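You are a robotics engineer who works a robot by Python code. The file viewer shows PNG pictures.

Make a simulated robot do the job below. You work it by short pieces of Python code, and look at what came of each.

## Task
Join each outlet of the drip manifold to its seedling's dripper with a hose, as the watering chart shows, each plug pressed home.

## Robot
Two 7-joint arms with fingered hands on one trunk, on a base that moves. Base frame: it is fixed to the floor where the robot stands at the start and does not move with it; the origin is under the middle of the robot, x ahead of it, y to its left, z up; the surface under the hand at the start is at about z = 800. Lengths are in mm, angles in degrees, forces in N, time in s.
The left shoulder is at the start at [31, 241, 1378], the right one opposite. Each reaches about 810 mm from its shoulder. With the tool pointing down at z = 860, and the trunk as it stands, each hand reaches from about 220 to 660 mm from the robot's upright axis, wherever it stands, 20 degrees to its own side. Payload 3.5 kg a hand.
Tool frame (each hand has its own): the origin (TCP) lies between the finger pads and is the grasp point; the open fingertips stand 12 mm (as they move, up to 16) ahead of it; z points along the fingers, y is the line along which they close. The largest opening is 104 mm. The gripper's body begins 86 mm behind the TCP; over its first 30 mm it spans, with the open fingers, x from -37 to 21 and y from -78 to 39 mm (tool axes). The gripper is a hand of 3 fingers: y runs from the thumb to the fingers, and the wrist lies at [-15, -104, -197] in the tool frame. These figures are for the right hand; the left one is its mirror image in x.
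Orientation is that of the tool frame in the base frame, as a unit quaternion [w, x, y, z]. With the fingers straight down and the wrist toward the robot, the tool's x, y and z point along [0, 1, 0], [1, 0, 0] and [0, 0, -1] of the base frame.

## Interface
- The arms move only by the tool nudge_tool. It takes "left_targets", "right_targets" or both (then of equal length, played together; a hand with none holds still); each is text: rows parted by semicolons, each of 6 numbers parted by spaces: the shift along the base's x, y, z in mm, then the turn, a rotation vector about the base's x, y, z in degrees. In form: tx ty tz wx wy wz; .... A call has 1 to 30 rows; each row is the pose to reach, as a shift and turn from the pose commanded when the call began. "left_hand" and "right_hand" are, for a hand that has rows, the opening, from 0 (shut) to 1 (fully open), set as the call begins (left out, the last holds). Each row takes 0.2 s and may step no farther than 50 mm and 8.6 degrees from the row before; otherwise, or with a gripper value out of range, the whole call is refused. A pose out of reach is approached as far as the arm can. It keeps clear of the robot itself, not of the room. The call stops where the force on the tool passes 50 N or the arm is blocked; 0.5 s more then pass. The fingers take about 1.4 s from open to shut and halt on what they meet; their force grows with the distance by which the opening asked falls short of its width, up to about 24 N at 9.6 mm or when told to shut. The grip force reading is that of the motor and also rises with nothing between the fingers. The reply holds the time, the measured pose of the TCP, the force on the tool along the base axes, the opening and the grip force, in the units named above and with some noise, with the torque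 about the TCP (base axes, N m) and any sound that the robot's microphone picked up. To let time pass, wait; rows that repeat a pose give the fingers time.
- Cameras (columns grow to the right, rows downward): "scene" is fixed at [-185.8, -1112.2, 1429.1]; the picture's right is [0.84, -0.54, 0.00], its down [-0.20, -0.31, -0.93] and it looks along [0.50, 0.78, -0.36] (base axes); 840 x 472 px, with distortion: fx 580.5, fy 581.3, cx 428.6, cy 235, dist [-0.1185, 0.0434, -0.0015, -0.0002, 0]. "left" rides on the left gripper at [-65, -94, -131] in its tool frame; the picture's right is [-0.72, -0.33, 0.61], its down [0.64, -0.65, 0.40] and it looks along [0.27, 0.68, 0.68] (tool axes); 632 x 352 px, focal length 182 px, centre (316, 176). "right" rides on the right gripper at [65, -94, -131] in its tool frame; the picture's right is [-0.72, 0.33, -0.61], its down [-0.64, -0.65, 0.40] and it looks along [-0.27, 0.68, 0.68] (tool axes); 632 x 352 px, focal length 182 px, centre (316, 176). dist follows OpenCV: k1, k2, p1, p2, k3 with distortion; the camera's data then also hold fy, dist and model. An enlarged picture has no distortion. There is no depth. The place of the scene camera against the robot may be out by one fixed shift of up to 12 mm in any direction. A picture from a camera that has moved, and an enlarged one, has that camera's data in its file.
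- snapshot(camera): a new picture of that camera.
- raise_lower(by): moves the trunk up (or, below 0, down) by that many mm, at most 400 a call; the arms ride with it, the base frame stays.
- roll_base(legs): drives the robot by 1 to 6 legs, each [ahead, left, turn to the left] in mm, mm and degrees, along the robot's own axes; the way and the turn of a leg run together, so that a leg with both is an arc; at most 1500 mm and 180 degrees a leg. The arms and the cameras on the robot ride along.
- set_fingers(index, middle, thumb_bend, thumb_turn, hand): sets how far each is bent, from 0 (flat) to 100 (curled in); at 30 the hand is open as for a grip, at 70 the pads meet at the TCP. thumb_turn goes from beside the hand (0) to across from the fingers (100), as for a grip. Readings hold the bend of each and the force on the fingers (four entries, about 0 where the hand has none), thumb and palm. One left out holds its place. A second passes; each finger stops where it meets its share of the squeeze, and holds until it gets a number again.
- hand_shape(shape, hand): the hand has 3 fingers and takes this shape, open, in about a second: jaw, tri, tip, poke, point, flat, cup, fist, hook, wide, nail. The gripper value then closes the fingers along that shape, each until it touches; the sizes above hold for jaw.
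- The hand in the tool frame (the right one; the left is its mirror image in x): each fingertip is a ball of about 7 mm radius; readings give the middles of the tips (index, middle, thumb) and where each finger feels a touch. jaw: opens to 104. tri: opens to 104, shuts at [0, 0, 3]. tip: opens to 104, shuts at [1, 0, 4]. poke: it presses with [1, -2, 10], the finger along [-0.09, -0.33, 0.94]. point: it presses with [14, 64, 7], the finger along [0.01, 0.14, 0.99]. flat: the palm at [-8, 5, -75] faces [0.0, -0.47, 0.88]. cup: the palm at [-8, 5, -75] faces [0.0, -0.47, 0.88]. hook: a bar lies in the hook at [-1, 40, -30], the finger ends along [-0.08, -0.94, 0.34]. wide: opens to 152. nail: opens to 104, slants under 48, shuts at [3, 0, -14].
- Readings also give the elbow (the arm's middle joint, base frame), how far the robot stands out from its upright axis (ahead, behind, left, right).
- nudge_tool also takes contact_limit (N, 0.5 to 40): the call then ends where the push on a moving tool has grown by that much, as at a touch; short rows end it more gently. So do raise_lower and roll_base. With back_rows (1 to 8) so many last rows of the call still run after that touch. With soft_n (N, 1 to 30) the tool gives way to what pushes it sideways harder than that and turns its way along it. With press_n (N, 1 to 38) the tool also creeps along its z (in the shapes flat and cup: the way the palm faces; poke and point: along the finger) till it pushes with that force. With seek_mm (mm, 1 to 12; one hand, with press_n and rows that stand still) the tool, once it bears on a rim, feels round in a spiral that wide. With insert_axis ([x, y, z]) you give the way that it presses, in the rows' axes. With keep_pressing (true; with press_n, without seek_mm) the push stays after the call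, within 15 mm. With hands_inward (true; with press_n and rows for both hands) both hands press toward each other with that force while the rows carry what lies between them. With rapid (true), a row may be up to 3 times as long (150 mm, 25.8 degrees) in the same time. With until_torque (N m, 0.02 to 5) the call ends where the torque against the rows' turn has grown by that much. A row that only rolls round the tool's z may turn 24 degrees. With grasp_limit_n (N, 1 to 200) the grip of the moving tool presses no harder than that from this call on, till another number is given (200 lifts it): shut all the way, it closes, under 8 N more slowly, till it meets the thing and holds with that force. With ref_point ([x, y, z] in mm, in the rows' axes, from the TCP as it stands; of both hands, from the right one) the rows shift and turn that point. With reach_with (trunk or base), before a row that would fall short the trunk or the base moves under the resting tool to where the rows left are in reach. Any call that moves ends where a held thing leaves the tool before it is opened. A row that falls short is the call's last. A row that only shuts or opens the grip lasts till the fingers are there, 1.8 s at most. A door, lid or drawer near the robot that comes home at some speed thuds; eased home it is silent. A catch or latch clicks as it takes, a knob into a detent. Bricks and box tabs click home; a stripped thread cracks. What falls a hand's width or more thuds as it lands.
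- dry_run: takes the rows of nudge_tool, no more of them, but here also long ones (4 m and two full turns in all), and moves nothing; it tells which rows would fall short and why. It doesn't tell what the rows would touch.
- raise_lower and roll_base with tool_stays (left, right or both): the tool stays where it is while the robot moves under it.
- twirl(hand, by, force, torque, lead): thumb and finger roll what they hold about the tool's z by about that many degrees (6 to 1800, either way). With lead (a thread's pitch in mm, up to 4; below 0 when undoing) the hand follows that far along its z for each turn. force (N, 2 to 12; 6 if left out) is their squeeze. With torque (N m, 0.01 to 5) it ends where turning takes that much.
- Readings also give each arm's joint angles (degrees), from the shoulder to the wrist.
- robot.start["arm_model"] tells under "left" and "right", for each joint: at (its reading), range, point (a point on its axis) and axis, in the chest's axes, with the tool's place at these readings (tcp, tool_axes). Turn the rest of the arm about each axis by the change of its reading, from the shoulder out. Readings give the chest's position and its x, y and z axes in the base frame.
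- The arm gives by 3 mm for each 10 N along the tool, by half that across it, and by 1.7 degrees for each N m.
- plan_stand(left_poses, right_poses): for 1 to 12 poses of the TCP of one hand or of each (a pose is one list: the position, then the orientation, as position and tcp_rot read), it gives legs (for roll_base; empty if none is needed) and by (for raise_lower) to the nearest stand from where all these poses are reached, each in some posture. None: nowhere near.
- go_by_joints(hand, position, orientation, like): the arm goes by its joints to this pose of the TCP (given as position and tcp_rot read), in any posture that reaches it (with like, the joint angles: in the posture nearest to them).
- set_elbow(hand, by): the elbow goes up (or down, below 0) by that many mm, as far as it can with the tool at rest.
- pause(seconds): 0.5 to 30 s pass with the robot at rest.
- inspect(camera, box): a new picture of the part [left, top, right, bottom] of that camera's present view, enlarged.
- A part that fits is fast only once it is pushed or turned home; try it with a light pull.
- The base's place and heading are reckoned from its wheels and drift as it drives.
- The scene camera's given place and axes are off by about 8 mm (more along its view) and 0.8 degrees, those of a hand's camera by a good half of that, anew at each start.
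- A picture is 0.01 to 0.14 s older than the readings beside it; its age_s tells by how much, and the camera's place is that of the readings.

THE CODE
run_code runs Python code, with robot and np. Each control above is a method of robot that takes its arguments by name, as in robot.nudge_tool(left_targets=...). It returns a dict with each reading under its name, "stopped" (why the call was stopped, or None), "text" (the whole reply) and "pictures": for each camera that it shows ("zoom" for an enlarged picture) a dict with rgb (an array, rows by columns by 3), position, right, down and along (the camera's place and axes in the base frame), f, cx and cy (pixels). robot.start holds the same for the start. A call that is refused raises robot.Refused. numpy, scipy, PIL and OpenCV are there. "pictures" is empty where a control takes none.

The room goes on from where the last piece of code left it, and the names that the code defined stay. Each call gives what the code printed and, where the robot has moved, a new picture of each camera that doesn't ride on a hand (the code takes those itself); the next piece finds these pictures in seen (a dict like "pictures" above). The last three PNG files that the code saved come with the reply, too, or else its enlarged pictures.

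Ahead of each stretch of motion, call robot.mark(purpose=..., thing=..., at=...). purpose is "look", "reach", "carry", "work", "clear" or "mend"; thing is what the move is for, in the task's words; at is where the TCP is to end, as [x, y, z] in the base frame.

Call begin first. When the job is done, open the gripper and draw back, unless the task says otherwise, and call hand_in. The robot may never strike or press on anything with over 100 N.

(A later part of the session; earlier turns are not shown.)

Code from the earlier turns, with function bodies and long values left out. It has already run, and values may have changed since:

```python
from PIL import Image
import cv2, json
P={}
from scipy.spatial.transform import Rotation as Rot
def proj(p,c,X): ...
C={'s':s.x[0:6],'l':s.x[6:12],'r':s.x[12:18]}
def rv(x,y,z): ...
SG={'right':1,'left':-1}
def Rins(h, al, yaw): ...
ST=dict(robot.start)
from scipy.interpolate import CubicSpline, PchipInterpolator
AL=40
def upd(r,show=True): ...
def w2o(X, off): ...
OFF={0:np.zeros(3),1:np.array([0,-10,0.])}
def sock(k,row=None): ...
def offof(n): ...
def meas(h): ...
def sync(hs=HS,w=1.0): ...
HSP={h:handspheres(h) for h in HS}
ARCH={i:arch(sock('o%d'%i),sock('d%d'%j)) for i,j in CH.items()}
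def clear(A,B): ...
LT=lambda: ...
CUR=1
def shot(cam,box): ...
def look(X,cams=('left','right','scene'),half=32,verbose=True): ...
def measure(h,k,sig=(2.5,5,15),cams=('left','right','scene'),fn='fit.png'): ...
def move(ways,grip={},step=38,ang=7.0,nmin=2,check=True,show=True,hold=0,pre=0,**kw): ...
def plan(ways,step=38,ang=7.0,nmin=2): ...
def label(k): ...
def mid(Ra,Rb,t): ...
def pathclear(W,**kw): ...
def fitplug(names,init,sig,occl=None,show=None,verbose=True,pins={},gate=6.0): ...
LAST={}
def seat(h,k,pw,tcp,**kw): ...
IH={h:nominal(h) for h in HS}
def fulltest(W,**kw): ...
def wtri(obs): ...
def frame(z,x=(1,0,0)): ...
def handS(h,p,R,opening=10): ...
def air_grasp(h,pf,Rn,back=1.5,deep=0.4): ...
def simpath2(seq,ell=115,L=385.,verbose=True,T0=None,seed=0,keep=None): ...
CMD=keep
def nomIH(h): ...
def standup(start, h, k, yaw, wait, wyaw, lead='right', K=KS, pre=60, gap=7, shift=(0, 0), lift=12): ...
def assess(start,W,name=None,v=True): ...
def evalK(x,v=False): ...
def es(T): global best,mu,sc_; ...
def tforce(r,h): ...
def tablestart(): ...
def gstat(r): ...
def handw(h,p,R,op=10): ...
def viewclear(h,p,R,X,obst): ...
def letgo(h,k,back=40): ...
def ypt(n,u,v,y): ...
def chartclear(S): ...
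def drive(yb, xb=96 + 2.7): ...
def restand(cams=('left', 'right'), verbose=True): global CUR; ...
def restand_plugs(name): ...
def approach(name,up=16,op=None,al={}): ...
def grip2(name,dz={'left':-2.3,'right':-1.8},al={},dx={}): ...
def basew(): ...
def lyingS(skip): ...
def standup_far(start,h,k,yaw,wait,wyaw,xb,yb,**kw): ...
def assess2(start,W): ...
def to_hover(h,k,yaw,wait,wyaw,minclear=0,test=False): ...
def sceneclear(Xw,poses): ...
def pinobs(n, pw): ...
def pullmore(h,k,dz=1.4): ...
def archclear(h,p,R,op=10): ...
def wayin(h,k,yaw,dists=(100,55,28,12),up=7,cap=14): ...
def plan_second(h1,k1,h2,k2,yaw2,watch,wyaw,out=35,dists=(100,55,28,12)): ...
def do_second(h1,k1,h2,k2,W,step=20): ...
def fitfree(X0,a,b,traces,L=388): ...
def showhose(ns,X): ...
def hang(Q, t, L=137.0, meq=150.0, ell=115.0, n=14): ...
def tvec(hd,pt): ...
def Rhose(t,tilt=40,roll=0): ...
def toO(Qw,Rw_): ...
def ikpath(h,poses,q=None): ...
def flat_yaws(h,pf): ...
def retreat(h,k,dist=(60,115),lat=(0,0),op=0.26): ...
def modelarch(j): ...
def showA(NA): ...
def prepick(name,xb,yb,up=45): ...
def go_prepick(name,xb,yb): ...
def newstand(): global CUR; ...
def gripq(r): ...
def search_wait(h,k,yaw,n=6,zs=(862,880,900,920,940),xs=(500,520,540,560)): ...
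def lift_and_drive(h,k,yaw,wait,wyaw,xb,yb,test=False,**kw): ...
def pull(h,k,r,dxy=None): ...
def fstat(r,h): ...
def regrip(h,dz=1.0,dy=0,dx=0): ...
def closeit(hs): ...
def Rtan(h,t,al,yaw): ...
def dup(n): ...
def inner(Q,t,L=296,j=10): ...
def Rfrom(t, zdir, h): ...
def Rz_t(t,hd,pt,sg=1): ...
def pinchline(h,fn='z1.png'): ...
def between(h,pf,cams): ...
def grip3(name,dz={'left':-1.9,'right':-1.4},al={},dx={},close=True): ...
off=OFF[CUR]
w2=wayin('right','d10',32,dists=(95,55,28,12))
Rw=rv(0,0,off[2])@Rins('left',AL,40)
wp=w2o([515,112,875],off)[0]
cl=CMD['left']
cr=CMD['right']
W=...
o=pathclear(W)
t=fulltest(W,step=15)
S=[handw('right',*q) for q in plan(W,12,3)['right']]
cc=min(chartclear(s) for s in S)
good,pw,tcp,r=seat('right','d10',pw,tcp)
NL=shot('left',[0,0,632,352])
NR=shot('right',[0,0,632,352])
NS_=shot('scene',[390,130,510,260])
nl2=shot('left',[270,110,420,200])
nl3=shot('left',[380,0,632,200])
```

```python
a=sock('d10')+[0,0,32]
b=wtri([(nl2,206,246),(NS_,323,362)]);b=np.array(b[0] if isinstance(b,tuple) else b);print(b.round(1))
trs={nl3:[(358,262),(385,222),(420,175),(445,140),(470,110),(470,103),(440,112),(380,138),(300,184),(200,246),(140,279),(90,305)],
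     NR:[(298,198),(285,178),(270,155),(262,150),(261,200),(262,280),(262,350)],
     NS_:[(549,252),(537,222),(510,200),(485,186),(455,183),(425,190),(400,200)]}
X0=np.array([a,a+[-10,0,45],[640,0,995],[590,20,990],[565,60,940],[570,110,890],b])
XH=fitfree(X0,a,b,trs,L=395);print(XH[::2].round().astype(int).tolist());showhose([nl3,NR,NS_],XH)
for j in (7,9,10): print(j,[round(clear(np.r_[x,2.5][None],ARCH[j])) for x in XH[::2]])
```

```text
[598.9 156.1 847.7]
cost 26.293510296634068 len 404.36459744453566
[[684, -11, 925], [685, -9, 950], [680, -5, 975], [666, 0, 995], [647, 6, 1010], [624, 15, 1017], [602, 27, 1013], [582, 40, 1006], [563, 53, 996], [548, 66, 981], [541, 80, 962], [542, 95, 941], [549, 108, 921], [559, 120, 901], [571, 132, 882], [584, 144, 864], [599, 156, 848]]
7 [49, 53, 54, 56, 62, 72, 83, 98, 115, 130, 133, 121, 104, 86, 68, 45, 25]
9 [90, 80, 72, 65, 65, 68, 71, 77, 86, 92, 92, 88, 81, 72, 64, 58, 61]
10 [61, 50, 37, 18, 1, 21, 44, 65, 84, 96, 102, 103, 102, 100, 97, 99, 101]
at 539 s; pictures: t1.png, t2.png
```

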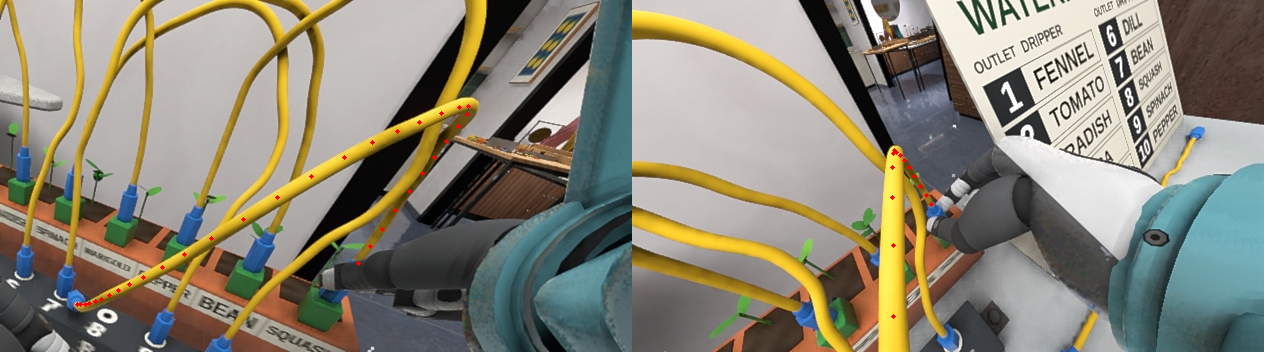

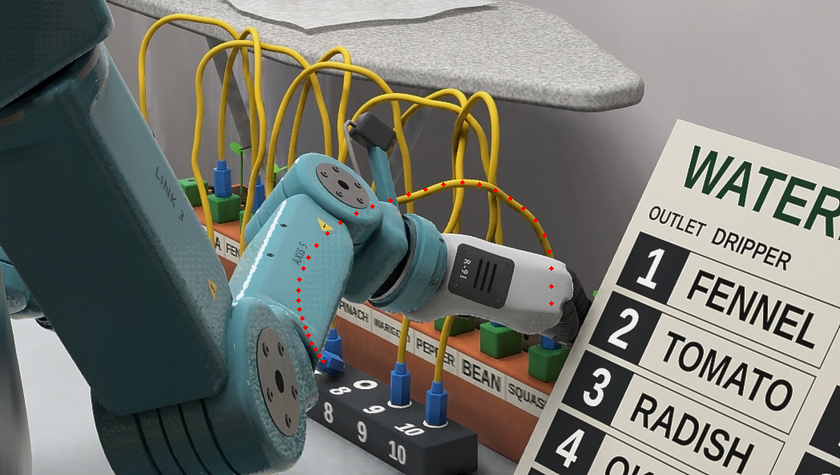

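```python
XD=CubicSpline(np.arange(33),XH)(np.linspace(0,32,161));sD=np.r_[0,np.cumsum(np.linalg.norm(np.diff(XD,axis=0),axis=1))];sD=sD[-1]-sD
lim=np.array([j['range'] for j in robot.start['arm_model']['right']['joints']]) if 'joints' in robot.start['arm_model']['right'] else None
print(lim if lim is not None else robot.start['arm_model']['right'])
print(ST['right_joint angles'],ST['left_joint angles'])
res=[]
for s in (110,130,150,170):
    i=abs(sD-s).argmin();Q=XD[i];t=XD[i+2]-XD[i-2];t/=np.linalg.norm(t);far=np.c_[XD[abs(sD-s)>22],np.full((abs(sD-s)>22).sum(),2.5)]
    for hd in (20,35,50,65,80):
        for pt in (0,10,20,30,40):
            z=tvec(hd,-pt);an=np.degrees(np.arccos(z@t))
            if an<42: continue
            R=Rz_t(t,hd,pt);Rn=Rins('right',AL,hd)
            if R[:,1]@Rn[:,1]<0: R=Rz_t(t,hd,pt,-1)
            roll=np.degrees(np.arcsin(R[2,1]))
            cl=min(clear(handS('right',Q-R@[0,0,2.5]-z*d,R,26),far) for d in (0,15,30))
            res.append((s,hd,pt,round(an),round(roll),round(cl)))
    print(s,Q.round(),np.degrees([np.arctan2(t[1],t[0]),np.arcsin(t[2])]).round())
print([r_ for r_ in res if r_[5]>4 and abs(r_[4])<50])
for L_ in (130,150,170):
    for pt in (0,-20,-40):
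        X,th=hang(np.zeros(3),tvec(90,pt),L=L_,meq=170);print(L_,pt,X[-2].round(),round(th),end='; ')
```

```text
{'at': [43.08, 0.06, -54.96, 85.55, 3.57, -87.99, 54.72], 'range': [[-66.0, 170.0], [-23.0, 147.0], [-147.0, 147.0], [2.0, 144.0], [-164.0, 164.0], [-115.0, 115.0], [-172.0, 172.0]], 'point': [[20.0, -173.5, 0.0], [20.0, -240.5, 0.0], [81.8, -240.6, -66.1], [238.1, -217.3, -209.1], [298.7, -146.4, -201.1], [388.0, 8.1, -137.9], [422.4, 8.1, -180.8]], 'axis': [[0.0, -1.0, 0.0], [-0.7304, 0.0, -0.683], [0.683, -0.001, -0.7304], [0.5976, -0.5741, 0.5596], [0.4716, 0.8162, 0.3337], [0.6369, -0.577, 0.5113], [0.6261, 0.0, -0.7798]], 'slides': [False, False, False, False, False, False, False], 'tcp': [498.4, 23.1, -331.9], 'tool_axes': [[-0.0006, 1.0, -0.0005], [0.9995, 0.0006, 0.0307], [0.0307, -0.0004, -0.9995]]}
[28.0, -0.1, -46.0, 81.0, -36.2, -67.0, 133.6] [2.1, 25.0, -47.9, 115.4, -36.9, -63.5, 129.1]
110 [545. 103. 929.] [ 61. -53.]
130 [542.  93. 943.] [ 75. -55.]
150 [541.  82. 960.] [ 97. -55.]
170 [545.  71. 976.] [121. -49.]
[(110, 20, 0, 63, -26, 18), (110, 20, 10, 54, -28, 16), (110, 20, 20, 46, -31, 15), (110, 35, 0, 58, -18, 16), (110, 35, 10, 48, -20, 15), (110, 50, 0, 54, -8, 15), (110, 50, 10, 44, -9, 14), (110, 65, 0, 54, 3, 15), (110, 65, 10, 44, 3, 13), (110, 80, 0, 56, 14, 15), (110, 80, 10, 46, 15, 13), (130, 20, 0, 71, -30, 19), (130, 20, 10, 62, -31, 19), (130, 20, 20, 54, -33, 18), (130, 20, 30, 46, -34, 17), (130, 35, 0, 64, -24, 18), (130, 35, 10, 55, -26, 18), (130, 35, 20, 46, -29, 16), (130, 50, 0, 59, -16, 17), (130, 50, 10, 49, -18, 16), (130, 65, 0, 56, -7, 16), (130, 65, 10, 46, -8, 14), (130, 80, 0, 55, 4, 15), (130, 80, 10, 45, 4, 13), (150, 20, 0, 83, -34, 19), (150, 20, 10, 74, -35, 19), (150, 20, 20, 66, -35, 19), (150, 20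, 30, 59, -34, 19), (150, 20, 40, 51, -33, 19), (150, 35, 0, 75, -32, 18), (150, 35, 10, 66, -33, 18), (150, 35, 20, 58, -34, 18), (150, 35, 30, 50, -35, 18), (150, 35, 40, 43, -35, 17), (150, 50, 0, 67, -27, 18), (150, 50, 10, 58, -29, 17), (150, 50, 20, 50, -31, 16), (150, 65, 0, 61, -20, 17), (150, 65, 10, 52, -22, 15), (150, 65, 20, 43, -25, 14), (150, 80, 0, 57, -12, 15), (150, 80, 10, 47, -13, 14), (170, 20, 0, 97, -40, 17), (170, 20, 10, 90, -39, 18), (170, 20, 20, 82, -37, 18), (170, 20, 30, 75, -35, 19), (170, 20, 40, 67, -32, 19), (170, 35, 0, 88, -41, 17), (170, 35, 10, 80, -41, 18), (170, 35, 20, 73, -40, 18), (170, 35, 30, 66, -38, 18), (170, 35, 40, 59, -36, 18), (170, 50, 0, 78, -39, 17), (170, 50, 10, 70, -40, 17), (170, 50, 20, 63, -41, 17), (170, 50, 30, 56, -40, 16), (170, 50, 40, 50, -38, 16), (170, 65, 0, 69, -36, 16), (170, 65, 10, 61, -38, 16), (170, 65, 20, 53, -40, 15), (170, 65, 30, 46, -41, 14), (170, 80, 0, 61, -30, 15), (170, 80, 10, 52, -33, 13), (170, 80, 20, 44, -36, 12)]
130 0 [  0. 109. -94.] -56; 130 -20 [   0.   89. -116.] -65; 130 -40 [   0.   66. -133.] -72; 150 0 [   0.  110. -118.] -64; 150 -20 [   0.   89. -139.] -71; 150 -40 [   0.   66. -154.] -76; 170 0 [   0.  109. -142.] -71; 170 -20 [   0.   88. -161.] -75; 170 -40 [   0.   65. -175.] -80;
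at 539 s; pictures: none, as the robot has not moved
```

```python
RNG=np.array(robot.start['arm_model']['right']['range'])
def hosepinch(s,hd,pt,h='right'):
    i=abs(sD-s).argmin();Q=XD[i];t=XD[i+2]-XD[i-2];t/=np.linalg.norm(t);R=Rz_t(t,hd,pt)
    if R[:,1]@Rins(h,AL,hd*-SG[h] if False else abs(hd))[:,1]<0: R=Rz_t(t,hd,pt,-1)
    return Q,t,R
def minrot(a,b):
    w=np.cross(a,b);n=np.linalg.norm(w);return Rot.from_rotvec(w/max(n,1e-9)*np.arctan2(n,a@b)).as_matrix()
c0=CMD['right'];d0=-c0[1][:,2]*[1,1,0];d0/=np.linalg.norm(d0)
for s,hd,pt in ((130,50,10),(130,65,10),(150,35,20),(150,50,10),(150,50,20),(150,65,10),(150,65,20),(170,50,20),(170,50,30),(170,65,20)):
    Q,t,R=hosepinch(s,hd,pt);g=toO(Q,R);pre=toO(Q-R[:,2]*45,R)
    tf=tvec(85,-40);Rf=minrot(t,tf)@R;Xh,th=hang(np.zeros(3),tf,L=s,meq=170);Qf=np.array([545,0,862.])-Xh[-2]*[1,0,1]+[0,Q[1]-8,0];pl=Qf+Xh[-2]
    f=toO(Qf,Rf);W={'right':[(c0[0]+d0*110+[0,0,25],c0[1]),pre,g,f]}
    qs=ikpath('right',plan(W,15,4)['right']);mg=np.minimum(qs-RNG[:,0],RNG[:,1]-qs).min(0)
    ax=(Xh[-1]-Xh[-2])/23;SRf=handS('right',*f)
    cl=[]
    for y in (10,25,40,55,70):
        Rl=minrot(np.array([0,0,-1.]),ax)@Rins('left',AL,y);cl.append(round(clear(handS('left',*toO(pl,Rl)),SRf)))
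    zf=Rf[:,2]
    print((s,hd,pt),'Qf',Qf.round(),'z hd/pt',np.degrees([np.arctan2(zf[1],zf[0]),np.arcsin(zf[2])]).round(),'plug',pl.round(),'q',qs[-1].round().astype(int).tolist(),'marg',mg.min().round(),mg.argmin(),'left clr',cl,'chart',round(chartclear(handw('right',*g))))
```

```text
(130, 50, 10) Qf [539.  85. 995.] z hd/pt [55.  1.] plug [545. 151. 862.] q [8, 5, -52, 109, -40, -47, 161] marg 10.0 6 left clr [-10, 3, 21, 42, 59] chart 150
(130, 65, 10) Qf [539.  85. 995.] z hd/pt [70.  4.] plug [545. 151. 862.] q [11, 13, -50, 105, -40, -25, 158] marg 14.0 6 left clr [-2, 17, 33, 51, 69] chart 129
(150, 35, 20) Qf [ 539.   74. 1016.] z hd/pt [32. -7.] plug [545. 139. 862.] q [4, -14, -50, 109, -49, -75, 166] marg 6.0 6 left clr [-14, -1, 19, 35, 54] chart 166
(150, 50, 10) Qf [ 539.   74. 1016.] z hd/pt [45.  5.] plug [545. 139. 862.] q [1, -2, -49, 110, -50, -50, 168] marg 4.0 6 left clr [-16, 4, 17, 40, 62] chart 152
(150, 50, 20) Qf [ 539.   74. 1016.] z hd/pt [46. -5.] plug [545. 139. 862.] q [4, -4, -48, 115, -37, -64, 154] marg 18.0 6 left clr [-2, 17, 32, 51, 67] chart 156
(150, 65, 10) Qf [ 539.   74. 1016.] z hd/pt [60.  6.] plug [545. 139. 862.] q [2, 4, -44, 111, -38, -32, 152] marg 20.0 6 left clr [3, 14, 37, 54, 72] chart 132
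(150, 65, 20) Qf [ 539.   74. 1016.] z hd/pt [60. -4.] plug [545. 139. 862.] q [6, 5, -46, 116, -25, -50, 141] marg 21.0 3 left clr [15, 28, 45, 59, 75] chart 139
(170, 50, 20) Qf [ 539.   63. 1037.] z hd/pt [32.  1.] plug [545. 127. 862.] q [1, -12, -50, 112, -54, -66, 168] marg 4.0 6 left clr [-10, 5, 25, 41, 63] chart 151
(170, 50, 30) Qf [ 539.   63. 1037.] z hd/pt [32. -9.] plug [545. 127. 862.] q [5, -15, -49, 114, -46, -81, 160] marg 8.0 1 left clr [5, 16, 37, 58, 75] chart 155
(170, 65, 20) Qf [ 539.   63. 1037.] z hd/pt [46. -0.] plug [545. 127. 862.] q [0, -6, -45, 118, -39, -56, 150] marg 17.0 1 left clr [6, 25, 41, 62, 79] chart 137
at 539 s; pictures: none, as the robot has not moved
```

```python
Q,t,Rq=hosepinch(150,65,20);print(Q.round(1),t.round(2))
HO=np.c_[XD,np.full(len(XD),2.5)]
off=OFF[CUR];p1,R1=CMD['right'];y=IH['right'][0][1]+0.5;q_=p1+R1[:,1]*y
Rl=rv(0,0,off[2])@Rins('left',AL,48);lp=w2o([490,195,885],off)[0];cl=CMD['left']
pre=toO(Q-Rq[:,2]*30,Rq)
def mk(dist,lat,mid_,t_):
    n=np.cross([0,0,1.],d0)
    w=[(p1-R1[:,2]*5+R1[:,1]*y*0.8,R1),(q_-R1[:,2]*28,R1),(q_+d0*70+[0,0,22],R1),(q_+d0*dist+n*lat+[0,0,30],mid(R1,pre[1],t_)),(toO(Q-Rq[:,2]*mid_,Rq)[0],mid(R1,pre[1],0.9)),pre]
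    l=[cl,cl,(cl[0]+0.3*(lp-cl[0]),mid(cl[1],Rl,0.3)),(lp,Rl),(lp,Rl),(lp,Rl)]
    return {'right':w,'left':l}
for a_ in ((130,0,75,0.3),(150,-20,70,0.4),(160,-30,60,0.5)):
    W=mk(*a_);rows=plan(W,10,3);S=[handw('right',*p,26) for p in rows['right']]
    hc=[round(clear(s,HO[10:])) for s in S];print(a_,'hose',min(hc[4:]),hc[::3],'chart',round(min(chartclear(s) for s in S)),'left-hose',round(min(clear(handw('left',*p,26),HO) for p in rows['left'])))
    pathclear(W);print(fulltest(W,step=24))
print(viewclear('left',lp,Rl,w2o(Q,off)[0],[handS('left',lp,Rl,26)[:46]]))
```

```text
[540.6  81.9 959.6] [-0.07  0.57 -0.82]
(130, 0, 75, 0.3) hose 16 [20, 28, 49, 75, 103, 113, 107, 91, 72, 58, 36, 18] chart 0 left-hose 29
 clearance {'right': (np.float64(15.4), 10, [676.0, -28.0, 914.0]), 'left': (np.float64(89.3), 9, [515.0, 102.0, 875.0]), 'hands': 66}
every row is in reach
(150, -20, 70, 0.4) hose 16 [20, 28, 48, 73, 97, 112, 118, 106, 83, 62, 43, 21] chart 0 left-hose 29
 clearance {'right': (np.float64(15.4), 10, [676.0, -28.0, 914.0]), 'left': (np.float64(89.3), 9, [515.0, 102.0, 875.0]), 'hands': 66}
every row is in reach
(160, -30, 60, 0.5) hose 16 [20, 28, 48, 74, 97, 112, 121, 114, 90, 63, 43, 21] chart 0 left-hose 29
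 clearance {'right': (np.float64(15.4), 10, [676.0, -28.0, 914.0]), 'left': (np.float64(89.3), 9, [515.0, 102.0, 875.0]), 'hands': 66}
every row is in reach
(45, 194, [80])
at 543 s; pictures: scene
```

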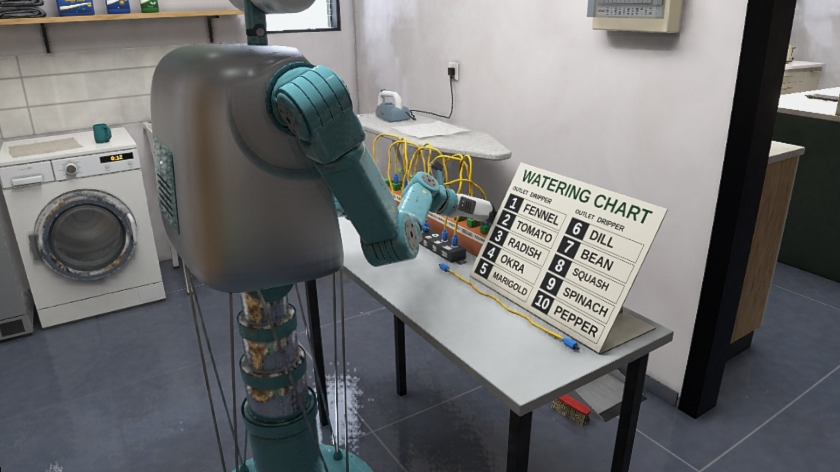

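```python
n_=np.cross([0,0,1.],d0);print(d0.round(2),n_.round(2))
def mk2(l1,l2,l3,tw):
    w=[(p1-R1[:,2]*5,R1),(p1-R1[:,2]*24-n_*l1,R1),(p1+d0*70-n_*l2+[0,0,18],R1),(p1+d0*135-n_*l3+[0,0,30],mid(R1,pre[1],tw)),(toO(Q-Rq[:,2]*75,Rq)[0],mid(R1,pre[1],0.9)),pre]
    l=[cl,cl,(cl[0]+0.3*(lp-cl[0]),mid(cl[1],Rl,0.3)),(lp,Rl),(lp,Rl),(lp,Rl)]
    return {'right':w,'left':l}
for a_ in ((0,0,0,0.3),(2,12,20,0.2),(3,18,30,0.2)):
    W=mk2(*a_);rows=plan(W,8,3);S=[handw('right',*p,21) for p in rows['right']]
    print(a_,'chart',[round(chartclear(s)) for s in S][:24],'hose',min(round(clear(s,HO[10:])) for s in S));pathclear(W)
print(round(chartclear(handw('right',*CMD['right'],12))))
```

```text
[-0.85 -0.53  0.  ] [ 0.53 -0.85  0.  ]
(0, 0, 0, 0.3) chart [3, 3, 3, 2, 1, 1, 5, 11, 14, 16, 16, 17, 20, 24, 30, 36, 42, 47, 53, 57, 62, 67, 72, 78] hose 15
 clearance {'right': (np.float64(15.2), 10, [675.0, -28.0, 914.0]), 'left': (np.float64(89.3), 9, [515.0, 102.0, 875.0]), 'hands': 65}
(2, 12, 20, 0.2) chart [3, 3, 3, 4, 4, 5, 9, 14, 20, 25, 27, 29, 31, 34, 39, 44, 50, 56, 61, 66, 71, 75, 81, 86] hose 15
 clearance {'right': (np.float64(15.2), 10, [675.0, -28.0, 914.0]), 'left': (np.float64(89.3), 9, [515.0, 102.0, 875.0]), 'hands': 65}
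(3, 18, 30, 0.2) chart [3, 3, 4, 5, 5, 7, 11, 16, 22, 28, 32, 34, 37, 40, 44, 49, 54, 60, 65, 70, 75, 80, 85, 91] hose 15
 clearance {'right': (np.float64(15.3), 10, [675.0, -28.0, 914.0]), 'left': (np.float64(89.3), 9, [515.0, 102.0, 875.0]), 'hands': 65}
4
at 543 s; pictures: none, as the robot has not moved
```

```python
W=mk2(2,12,20,0.2);t_=fulltest(W,step=24);print(t_);assert 'short' not in t_
robot.mark(purpose='mend',thing='hose whose plug slipped onto the manifold',at=toO(Q,Rq)[0].round().tolist())
r=move(W,grip={'right':0.21,'left':0.26},pre=2,step=24,show=False);gstat(r);sync(w=0.5)
NL=shot('left',[0,0,632,352]);NR=shot('right',[0,0,632,352]);NS_=shot('scene',[390,130,510,260])
showhose([NL,NR,NS_],XH);pinchline('right')
```

```text
every row is in reach
  [('l', [493.2, 183.6, 885.2], 0.0, 0.0, None, [0.1, 0.3, 0.2]), ('r', [525.9, 43.0, 971.5], 0.1, 0.0, None, [0.4, 0.6, -0.8])]
at 550 s; pictures: scene, t1.png, t2.png, z1.png
```

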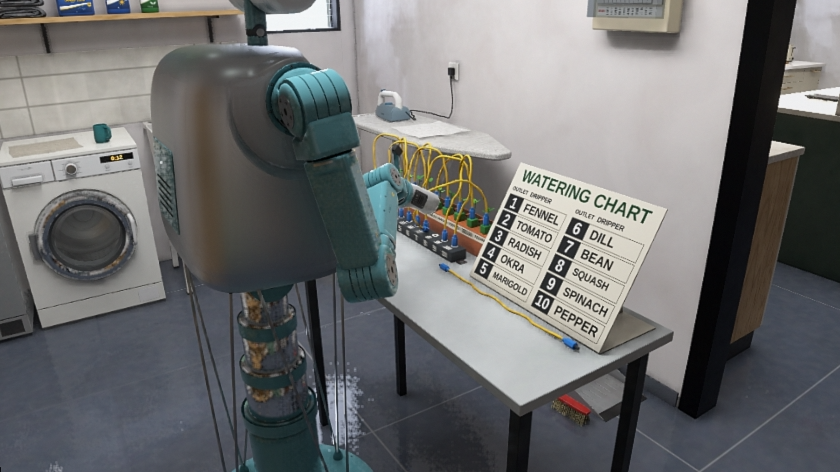

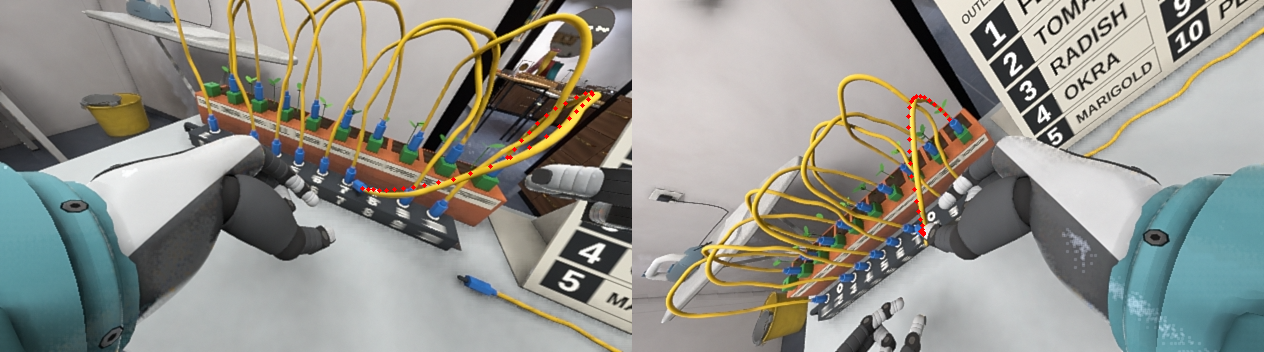

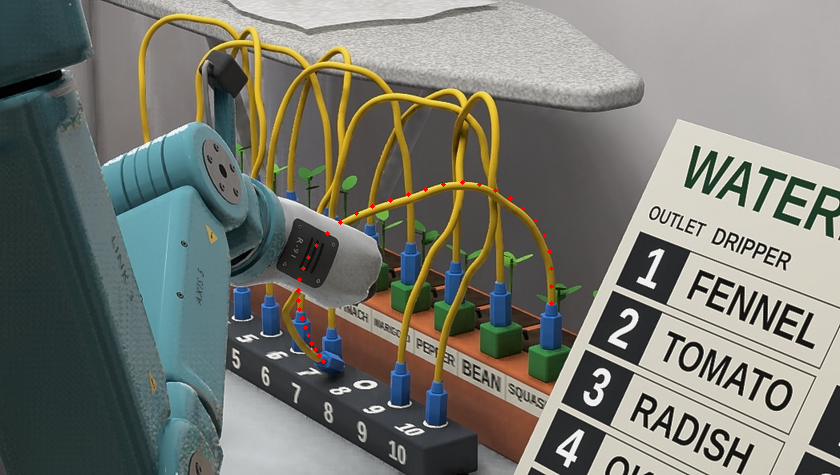

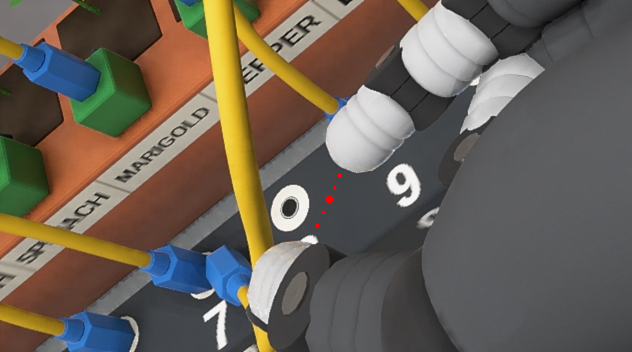

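```python
nz=sorted([n for n in P if n[0]=='r' and n[1:].isdigit()],key=lambda n:int(n[1:]))[-1];print(nz)
nl3=shot('left',[340,60,632,230]);Image.fromarray(np.asarray(P[nl3]['rgb'])).save('z3.png')
b=wtri([(nz,240,290),(NS_,321,361),(NL,364,189)]);b=np.array(b[0] if isinstance(b,tuple) else b);print(b.round(1))
trs={NL:[(366,190),(385,193),(410,193),(440,184),(470,173),(510,160),(550,141),(580,115),(598,97)],
     NR:[(320,120),(303,105),(288,96),(281,105),(282,140),(286,180)],nz:[(220,0),(230,90),(245,180),(258,240),(262,300),(265,345)],
     NS_:[(552,300),(548,255),(530,220),(500,194),(470,185),(440,188),(400,200),(360,215)]}
P[NS_+'b']=P[NS_];trs2=dict(trs)
try:
    offof(NS_+'b');trs2[NS_+'b']=[(295,295),(287,308),(292,330),(305,350),(320,360)]
except Exception as e: print(e)
XH=fitfree(XH,a,b,trs2,L=400);print(XH[::2].round().astype(int).tolist());showhose([nl3,nz,NS_],XH)
```

```text
r1365
[595.5 154.7 849.6]
cost 38.90229259338514 len 401.72866812231086
[[684, -11, 925], [684, -10, 950], [678, -6, 974], [664, -2, 994], [645, 2, 1010], [623, 11, 1016], [601, 23, 1013], [581, 36, 1005], [563, 48, 994], [550, 63, 978], [546, 78, 959], [543, 93, 939], [541, 109, 919], [549, 124, 900], [562, 136, 882], [577, 147, 865], [595, 155, 850]]
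at 550 s; pictures: z3.png, t1.png, t2.png
```

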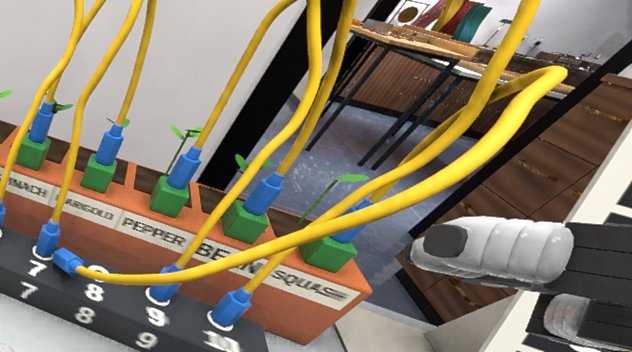

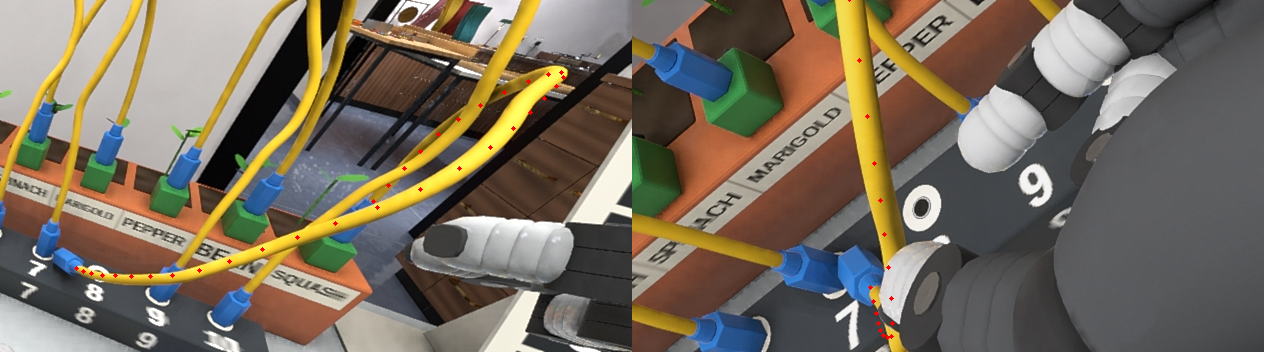

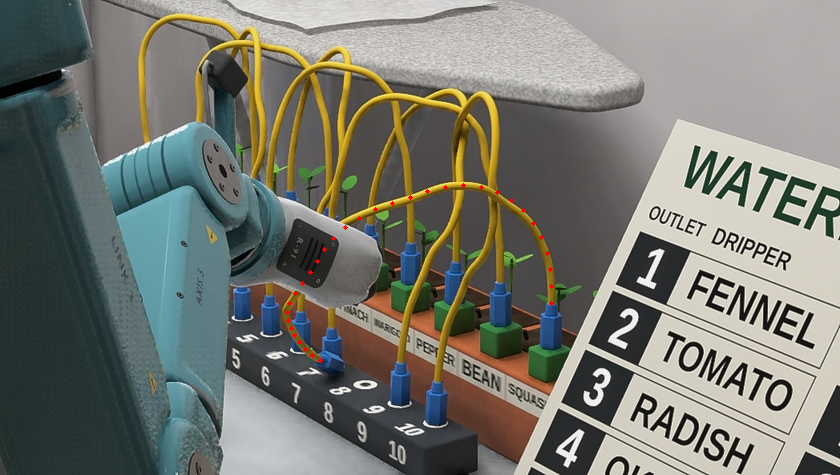

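```python
XD=CubicSpline(np.arange(33),XH)(np.linspace(0,32,161));sD=np.r_[0,np.cumsum(np.linalg.norm(np.diff(XD,axis=0),axis=1))];sD=sD[-1]-sD
Q,t,Rq=hosepinch(150,65,20);print(Q.round(1),t.round(2));g=toO(Q,Rq);pm=toO(Q-Rq[:,2]*16,Rq)
robot.mark(purpose='mend',thing='hose whose plug slipped onto the manifold',at=g[0].round().tolist())
r=move({'right':[pm,g]},step=10,ang=4,show=False);gstat(r);sync(w=0.5);pinchline('right')
n=shot('left',[400,90,600,230]);im=np.asarray(P[n]['rgb']).astype(np.uint8).copy();tp,Rt=meas('right')
for y in (-6,-3,0,3,6):
    uv=proj(P[n],C['l'],tp+Rt@np.array([0,y,3.0]))[0];cv2.circle(im,(int(uv[0]),int(uv[1])),4 if y==0 else 2,(255,0,0),-1)
Image.fromarray(im).save('z2.png');print(ST['right_fingertips'])
```

```text
[545.6  79.2 956.5] [-0.07  0.6  -0.8 ]
  [('l', [493.1, 183.7, 885.2], 0.0, 0.1, None, [-0.7, -0.3, -0.6]), ('r', [546.0, 68.4, 956.3], 0.1, 0.1, None, [-0.8, -0.4, -0.3])]
[[0.5, 17.8, 3.5], [-9.2, -4.0, -47.6], [0.1, -18.7, 3.0]]
at 551 s; pictures: scene, z1.png, z2.png
```

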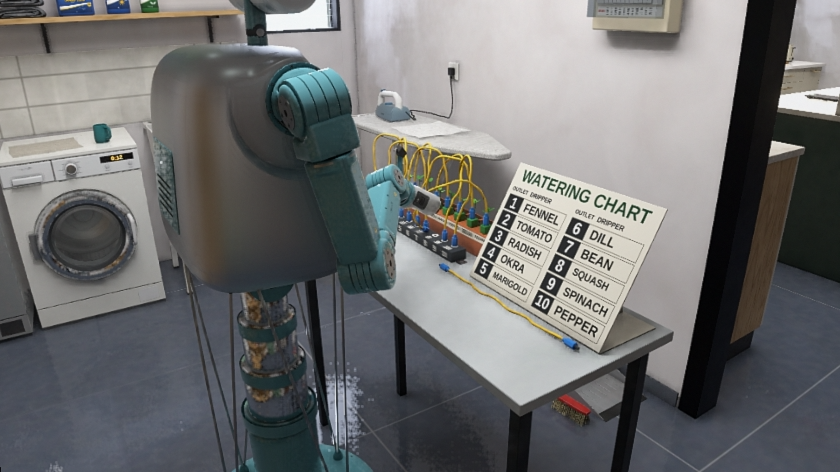

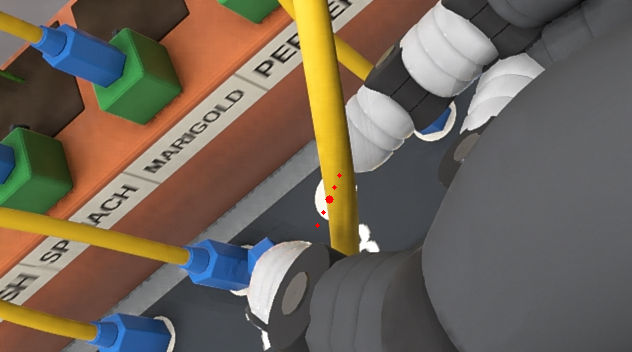

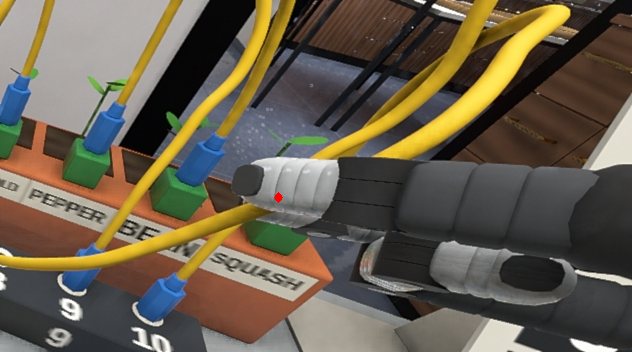

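```python
r=upd(robot.nudge_tool(right_targets='; '.join(['0 0 0 0 0 0']*4),right_hand=0,grasp_limit_n=200),False);gstat(r);print(r['right_grip_width'],r['right_fingertips'])
if min(r['right_finger forces'][0],r['right_finger forces'][4])>3:
    tf=tvec(88,-42);Rf=minrot(t,tf)@Rq;Qf=np.array([535,74,1012.]);f=toO(Qf,Rf)
    W={'right':[(CMD['right'][0]+(f[0]-CMD['right'][0])*[0.8,0.3,0.45],mid(CMD['right'][1],f[1],0.4)),f]};t_=fulltest(W,step=7,ang=3);print(t_);assert 'short' not in t_
    robot.mark(purpose='mend',thing='hose, to let its loose plug hang free',at=f[0].round().tolist())
    r=move(W,step=7,ang=3,hold=2,show=False);gstat(r);sync(w=0.5)
NL=shot('left',[0,0,632,352]);NR=shot('right',[0,0,632,352]);NS_=shot('scene',[370,130,510,270])
Image.fromarray(np.hstack([P[NL]['rgb'],P[NR]['rgb']])).save('t1.png');Image.fromarray(np.asarray(P[NS_]['rgb'])).save('t2.png')
```

```text
[('l', [493.1, 183.7, 885.2], 0.1, 0.1, None, [-0.2, -0.9, -0.8]), ('r', [545.8, 68.0, 956.3], 0.1, 0.0, None, [-0.2, -0.6, -0.1])]
0.1 [[1.8, 3.7, 4.0], [-8.7, -3.8, -51.6], [0.4, -8.7, 2.7]]
at 553 s; pictures: scene, t1.png, t2.png
```

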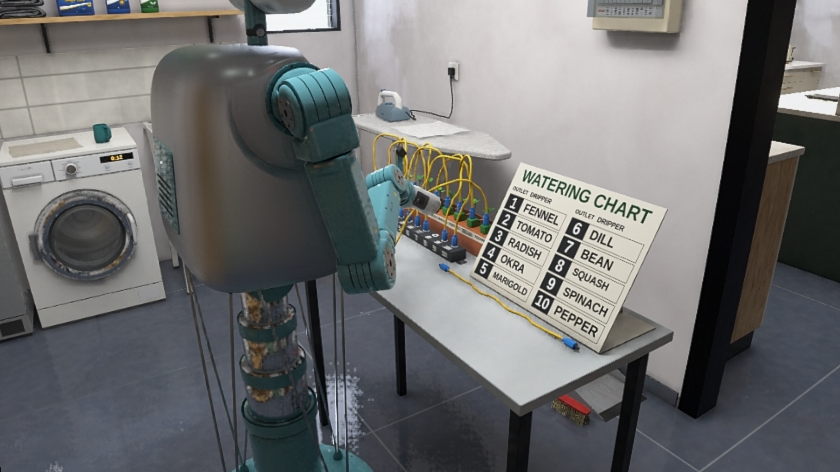

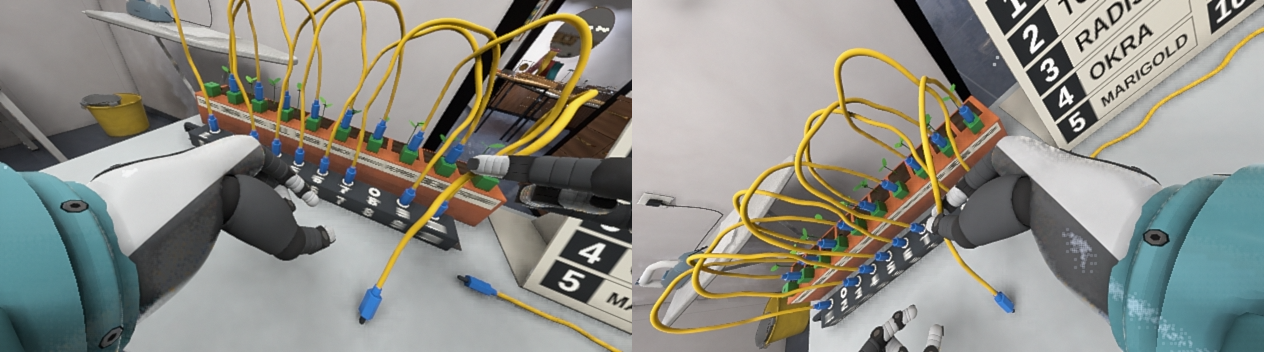

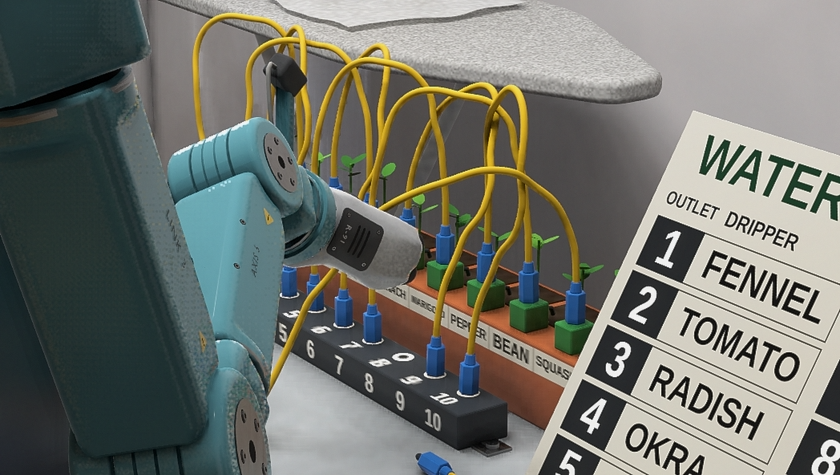

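```python
pinchline('right')
n=shot('left',[420,110,580,220]);Image.fromarray(np.asarray(P[n]['rgb'])).save('z2.png')
s_=P[n]['st'];print({k:s_[k] for k in s_ if k.startswith('right_')})
rr=robot.snapshot(camera='right');print(rr['text'][:1500])
pl=wtri([(NL,371,302),(NR,371,302)]);print(pl)
```

```text
{'right_position': [545.8, 68.0, 956.3], 'right_tcp_rot': [-0.414, 0.783, 0.243, 0.396], 'right_wrist_force': [-0.2, -0.6, -0.1], 'right_mean force': [-0.14, -0.08, 0.05], 'right_ft_torque': [-0.04, 0.02, 0.01], 'right_grip_width': 0.1, 'right_gripper_force': 23.9, 'right_shape': 'tip', 'right_bend': [69.0, 96.0, 69.0, 100.0], 'right_finger forces': [0.1, 0.0, 0.0, 0.1, 0.0, 0.0], 'right_fingertips': [[1.8, 3.7, 4.0], [-8.7, -3.8, -51.6], [0.4, -8.7, 2.7]], 'right_joint angles': [14.3, 6.2, -49.0, 110.1, -15.0, -61.2, 131.6], 'right_elbow': [215.0, -256.9, 980.8]}
taken
(array([466.80683853, 112.88269695, 819.49797585]), [np.float64(1.1), np.float64(1.1)])
at 553 s; pictures: z1.png, z2.png
```

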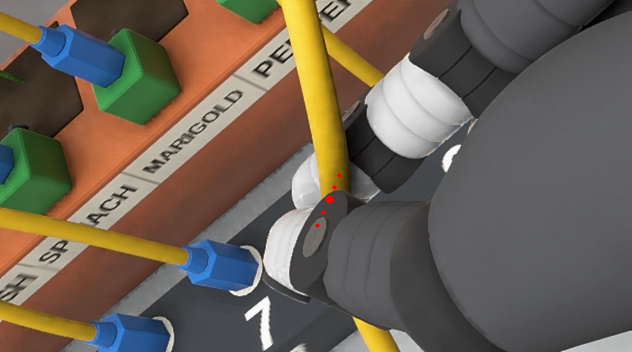

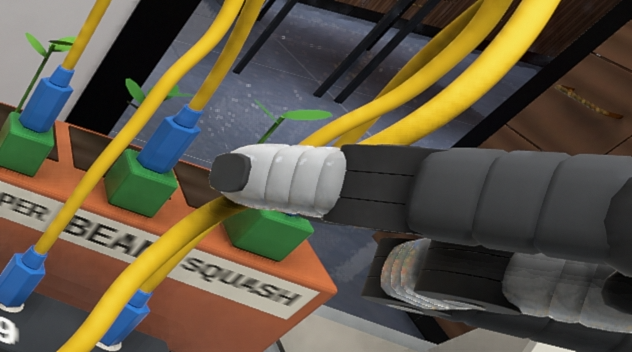

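```python
r=upd(robot.pause(seconds=0.5),False);gstat(r);print({k:r[k] for k in r if k.startswith('right_')})
```

```text
[('l', [493.1, 183.6, 885.2], 0.0, 0.0, None, [-1.0, -0.5, 0.4]), ('r', [545.8, 68.0, 956.3], 0.0, 0.0, None, [-0.2, 0.1, 0.3])]
{'right_position': [545.8, 68.0, 956.3], 'right_tcp_rot': [-0.414, 0.783, 0.243, 0.396], 'right_wrist_force': [-0.2, 0.1, 0.3], 'right_mean force': [-0.02, -0.24, -0.05], 'right_ft_torque': [-0.07, 0.01, -0.01], 'right_grip_width': 0.1, 'right_gripper_force': 24.6, 'right_shape': 'tip', 'right_bend': [69.0, 99.0, 69.0, 100.0], 'right_finger forces': [0.0, 0.1, 0.0, 0.1, 0.0, 0.1], 'right_fingertips': [[1.8, 3.7, 4.0], [-8.9, -4.2, -56.5], [0.4, -8.7, 2.7]], 'right_joint angles': [14.3, 6.3, -49.0, 110.1, -15.0, -61.2, 131.6], 'right_elbow': [215.7, -256.0, 983.9]}
at 554 s; pictures: scene
```

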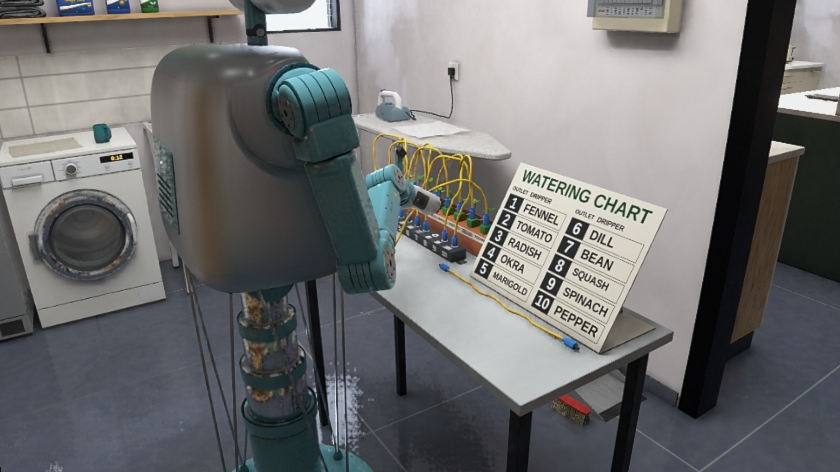

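```python
tf=tvec(88,-42);Rf=minrot(t,tf)@Rq;Qf=np.array([540,74,1012.]);f=toO(Qf,Rf)
W={'right':[(CMD['right'][0]+(f[0]-CMD['right'][0])*[0.8,0.3,0.45],mid(CMD['right'][1],f[1],0.4)),f]};t_=fulltest(W,step=7,ang=3);print(t_);assert 'short' not in t_
robot.mark(purpose='mend',thing='hose, to let its loose plug hang free',at=f[0].round().tolist())
r=move(W,step=7,ang=3,hold=2,show=False);gstat(r);sync(w=0.5);print(r['right_fingertips'])
NL=shot('left',[0,0,632,352]);NR=shot('right',[0,0,632,352]);NS_=shot('scene',[370,130,510,270])
Image.fromarray(np.hstack([P[NL]['rgb'],P[NR]['rgb']])).save('t1.png');Image.fromarray(np.asarray(P[NS_]['rgb'])).save('t2.png');pinchline('right')
```

```text
every row is in reach
  [('l', [493.1, 183.7, 885.2], 0.0, 0.0, None, [0.0, -0.2, 0.2]), ('r', [538.6, 62.6, 1011.6], 0.2, 0.0, None, [0.0, -0.5, -0.4])]
[[1.8, 3.7, 4.0], [-9.1, -1.6, -58.8], [0.4, -8.7, 2.7]]
at 556 s; pictures: scene, t1.png, t2.png, z1.png
```

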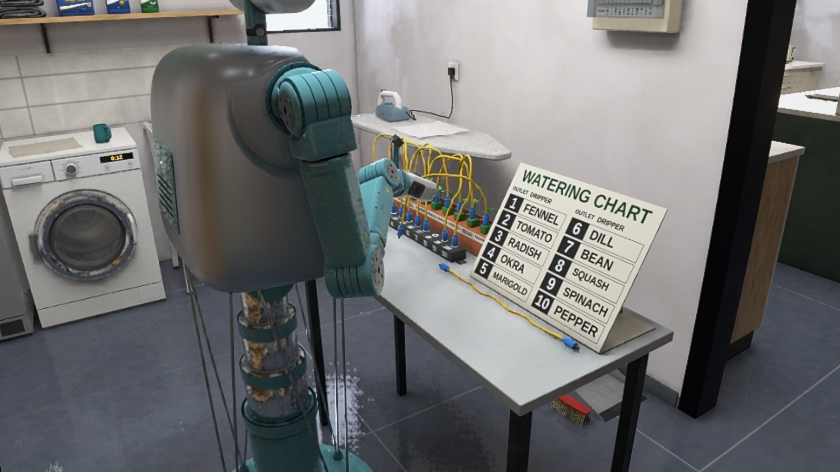

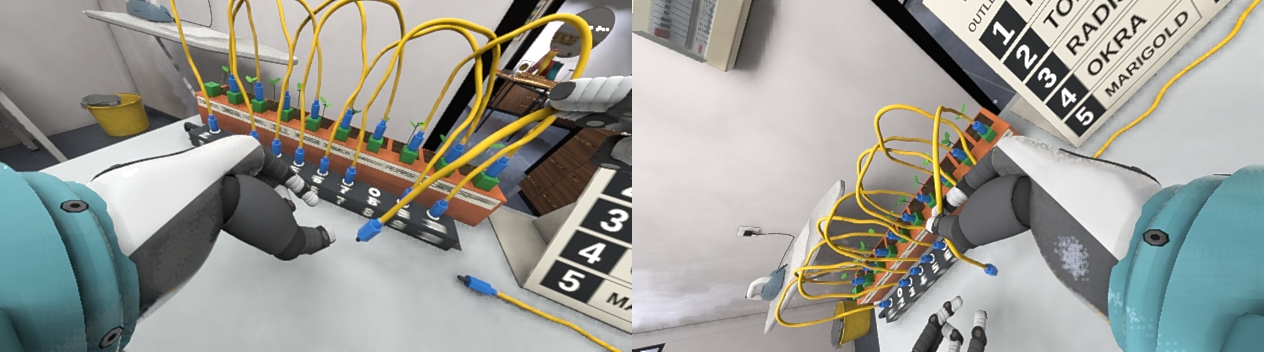

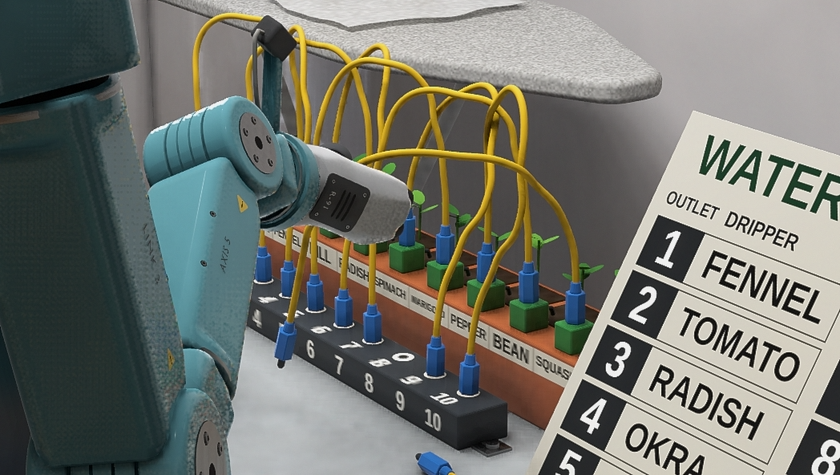

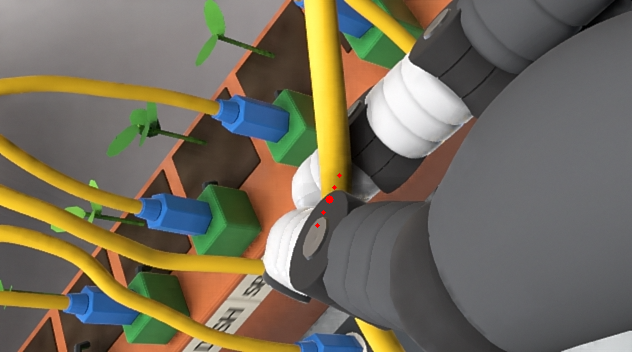

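```python
c_,e=wtri([(NL,371,231),(NR,358,270),(NS_,285,343)]);tip_,e2=wtri([(NL,357,240),(NS_,280,366)]);col,e3=wtri([(NL,381,223),(NS_,290,323)]);print(c_.round(1),e,tip_.round(1),col.round(1))
ax=(tip_-col)/np.linalg.norm(tip_-col);print(ax.round(2))
ns_=look(c_,half=36);best=[]
for ro in (0,15,30,45):
    Rg=frame(ax)@rv(0,0,ro);pf=fitplug(ns_,(c_,Rg),(5,10,30),None,verbose=False,gate=6);best.append((LAST['cost'],ro,pf));print(ro,round(LAST['cost'],1),pf[0].round(1),pf[1][:,2].round(2),flat_yaws('left',pf))
pf=min(best,key=lambda t:t[0])[2];pf=fitplug(ns_,pf,(5,10,30),None,show=['fit.png',pf[0]],gate=4);print(pf[0].round(1),pf[1][:,2].round(2),flat_yaws('left',pf))
```

```text
[514.5 137.6 865.7] [np.float64(0.1), np.float64(0.4), np.float64(0.4)] [513.1 145.6 843.6] [516.  133.1 882.8]
[-0.07  0.3  -0.95]
 reg left [0.2, -0.1, -0.1, 0.0, 0.1, -0.0] 2 0.05
 reg right [-0.2, 0.1, -0.1, -0.1, -0.1, 0.1] 1 0.19
 reg scene [-0.1, -0.1, 0.0, 0.0, -0.0, -0.0] 1 0.0
0 21.1 [514.8 138.9 865.3] [-0.09  0.27 -0.96] [-2, 58]
15 21.3 [514.8 138.9 865.3] [-0.09  0.27 -0.96] [-2, 58]
30 21.5 [514.8 138.9 865.3] [-0.1   0.27 -0.96] [-2, 58]
45 21.2 [514.8 138.9 865.3] [-0.09  0.27 -0.96] [-2, 58]
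 fit d [-0. -0.  0.  0. -0. -0.] sd [0.1 0.1 0.1 0.4 0.4 1.5] cost 21.1 [('l1378', 90), ('r1384', 90), ('s1390', 90)]
[514.8 138.9 865.3] [-0.1   0.27 -0.96] [-2, 58]
at 556 s; pictures: fit.png
```

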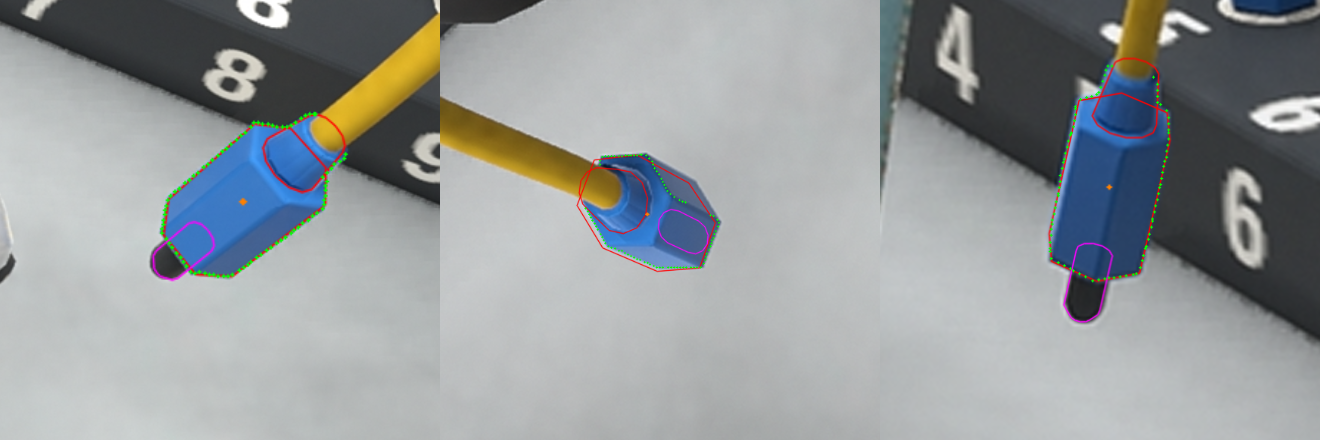

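```python
SR=handS('right',*CMD['right'])
for y in (-2,58):
    g=air_grasp('left',pf,rv(0,0,OFF[CUR][2])@Rins('left',AL,y));pre_=(g[0]-g[1][:,2]*22,g[1])
    W={'left':[pre_,g]};print(y,round(clear(handS('left',*g,22),SR)),g[0].round(1),np.degrees(np.arcsin(g[1][2,2])).round(),fulltest(W,step=12,ang=5)[:200],ikpath('left',plan(W,12,5)['left'])[-1].round(),'low',round((handw('left',*g)[:,2]-HSP['left'][:,3]).min()))
print(CMD['left'][0],ST['left_joint angles'])
```

```text
-2 3 [513.6 129.2 869.7] -43.0 every row is in reach [  6.  -4. -46.  89. -69. -99. 138.] low 856
58 64 [515.2 131.  870. ] -56.0 every row is in reach [ 13.  39. -53. 119. -15. -63. 109.] low 858
[491.99527197 185.3014301  886.38385118] [-4.1, 47.3, -41.2, 124.0, -27.5, -49.7, 133.8]
at 556 s; pictures: scene
```

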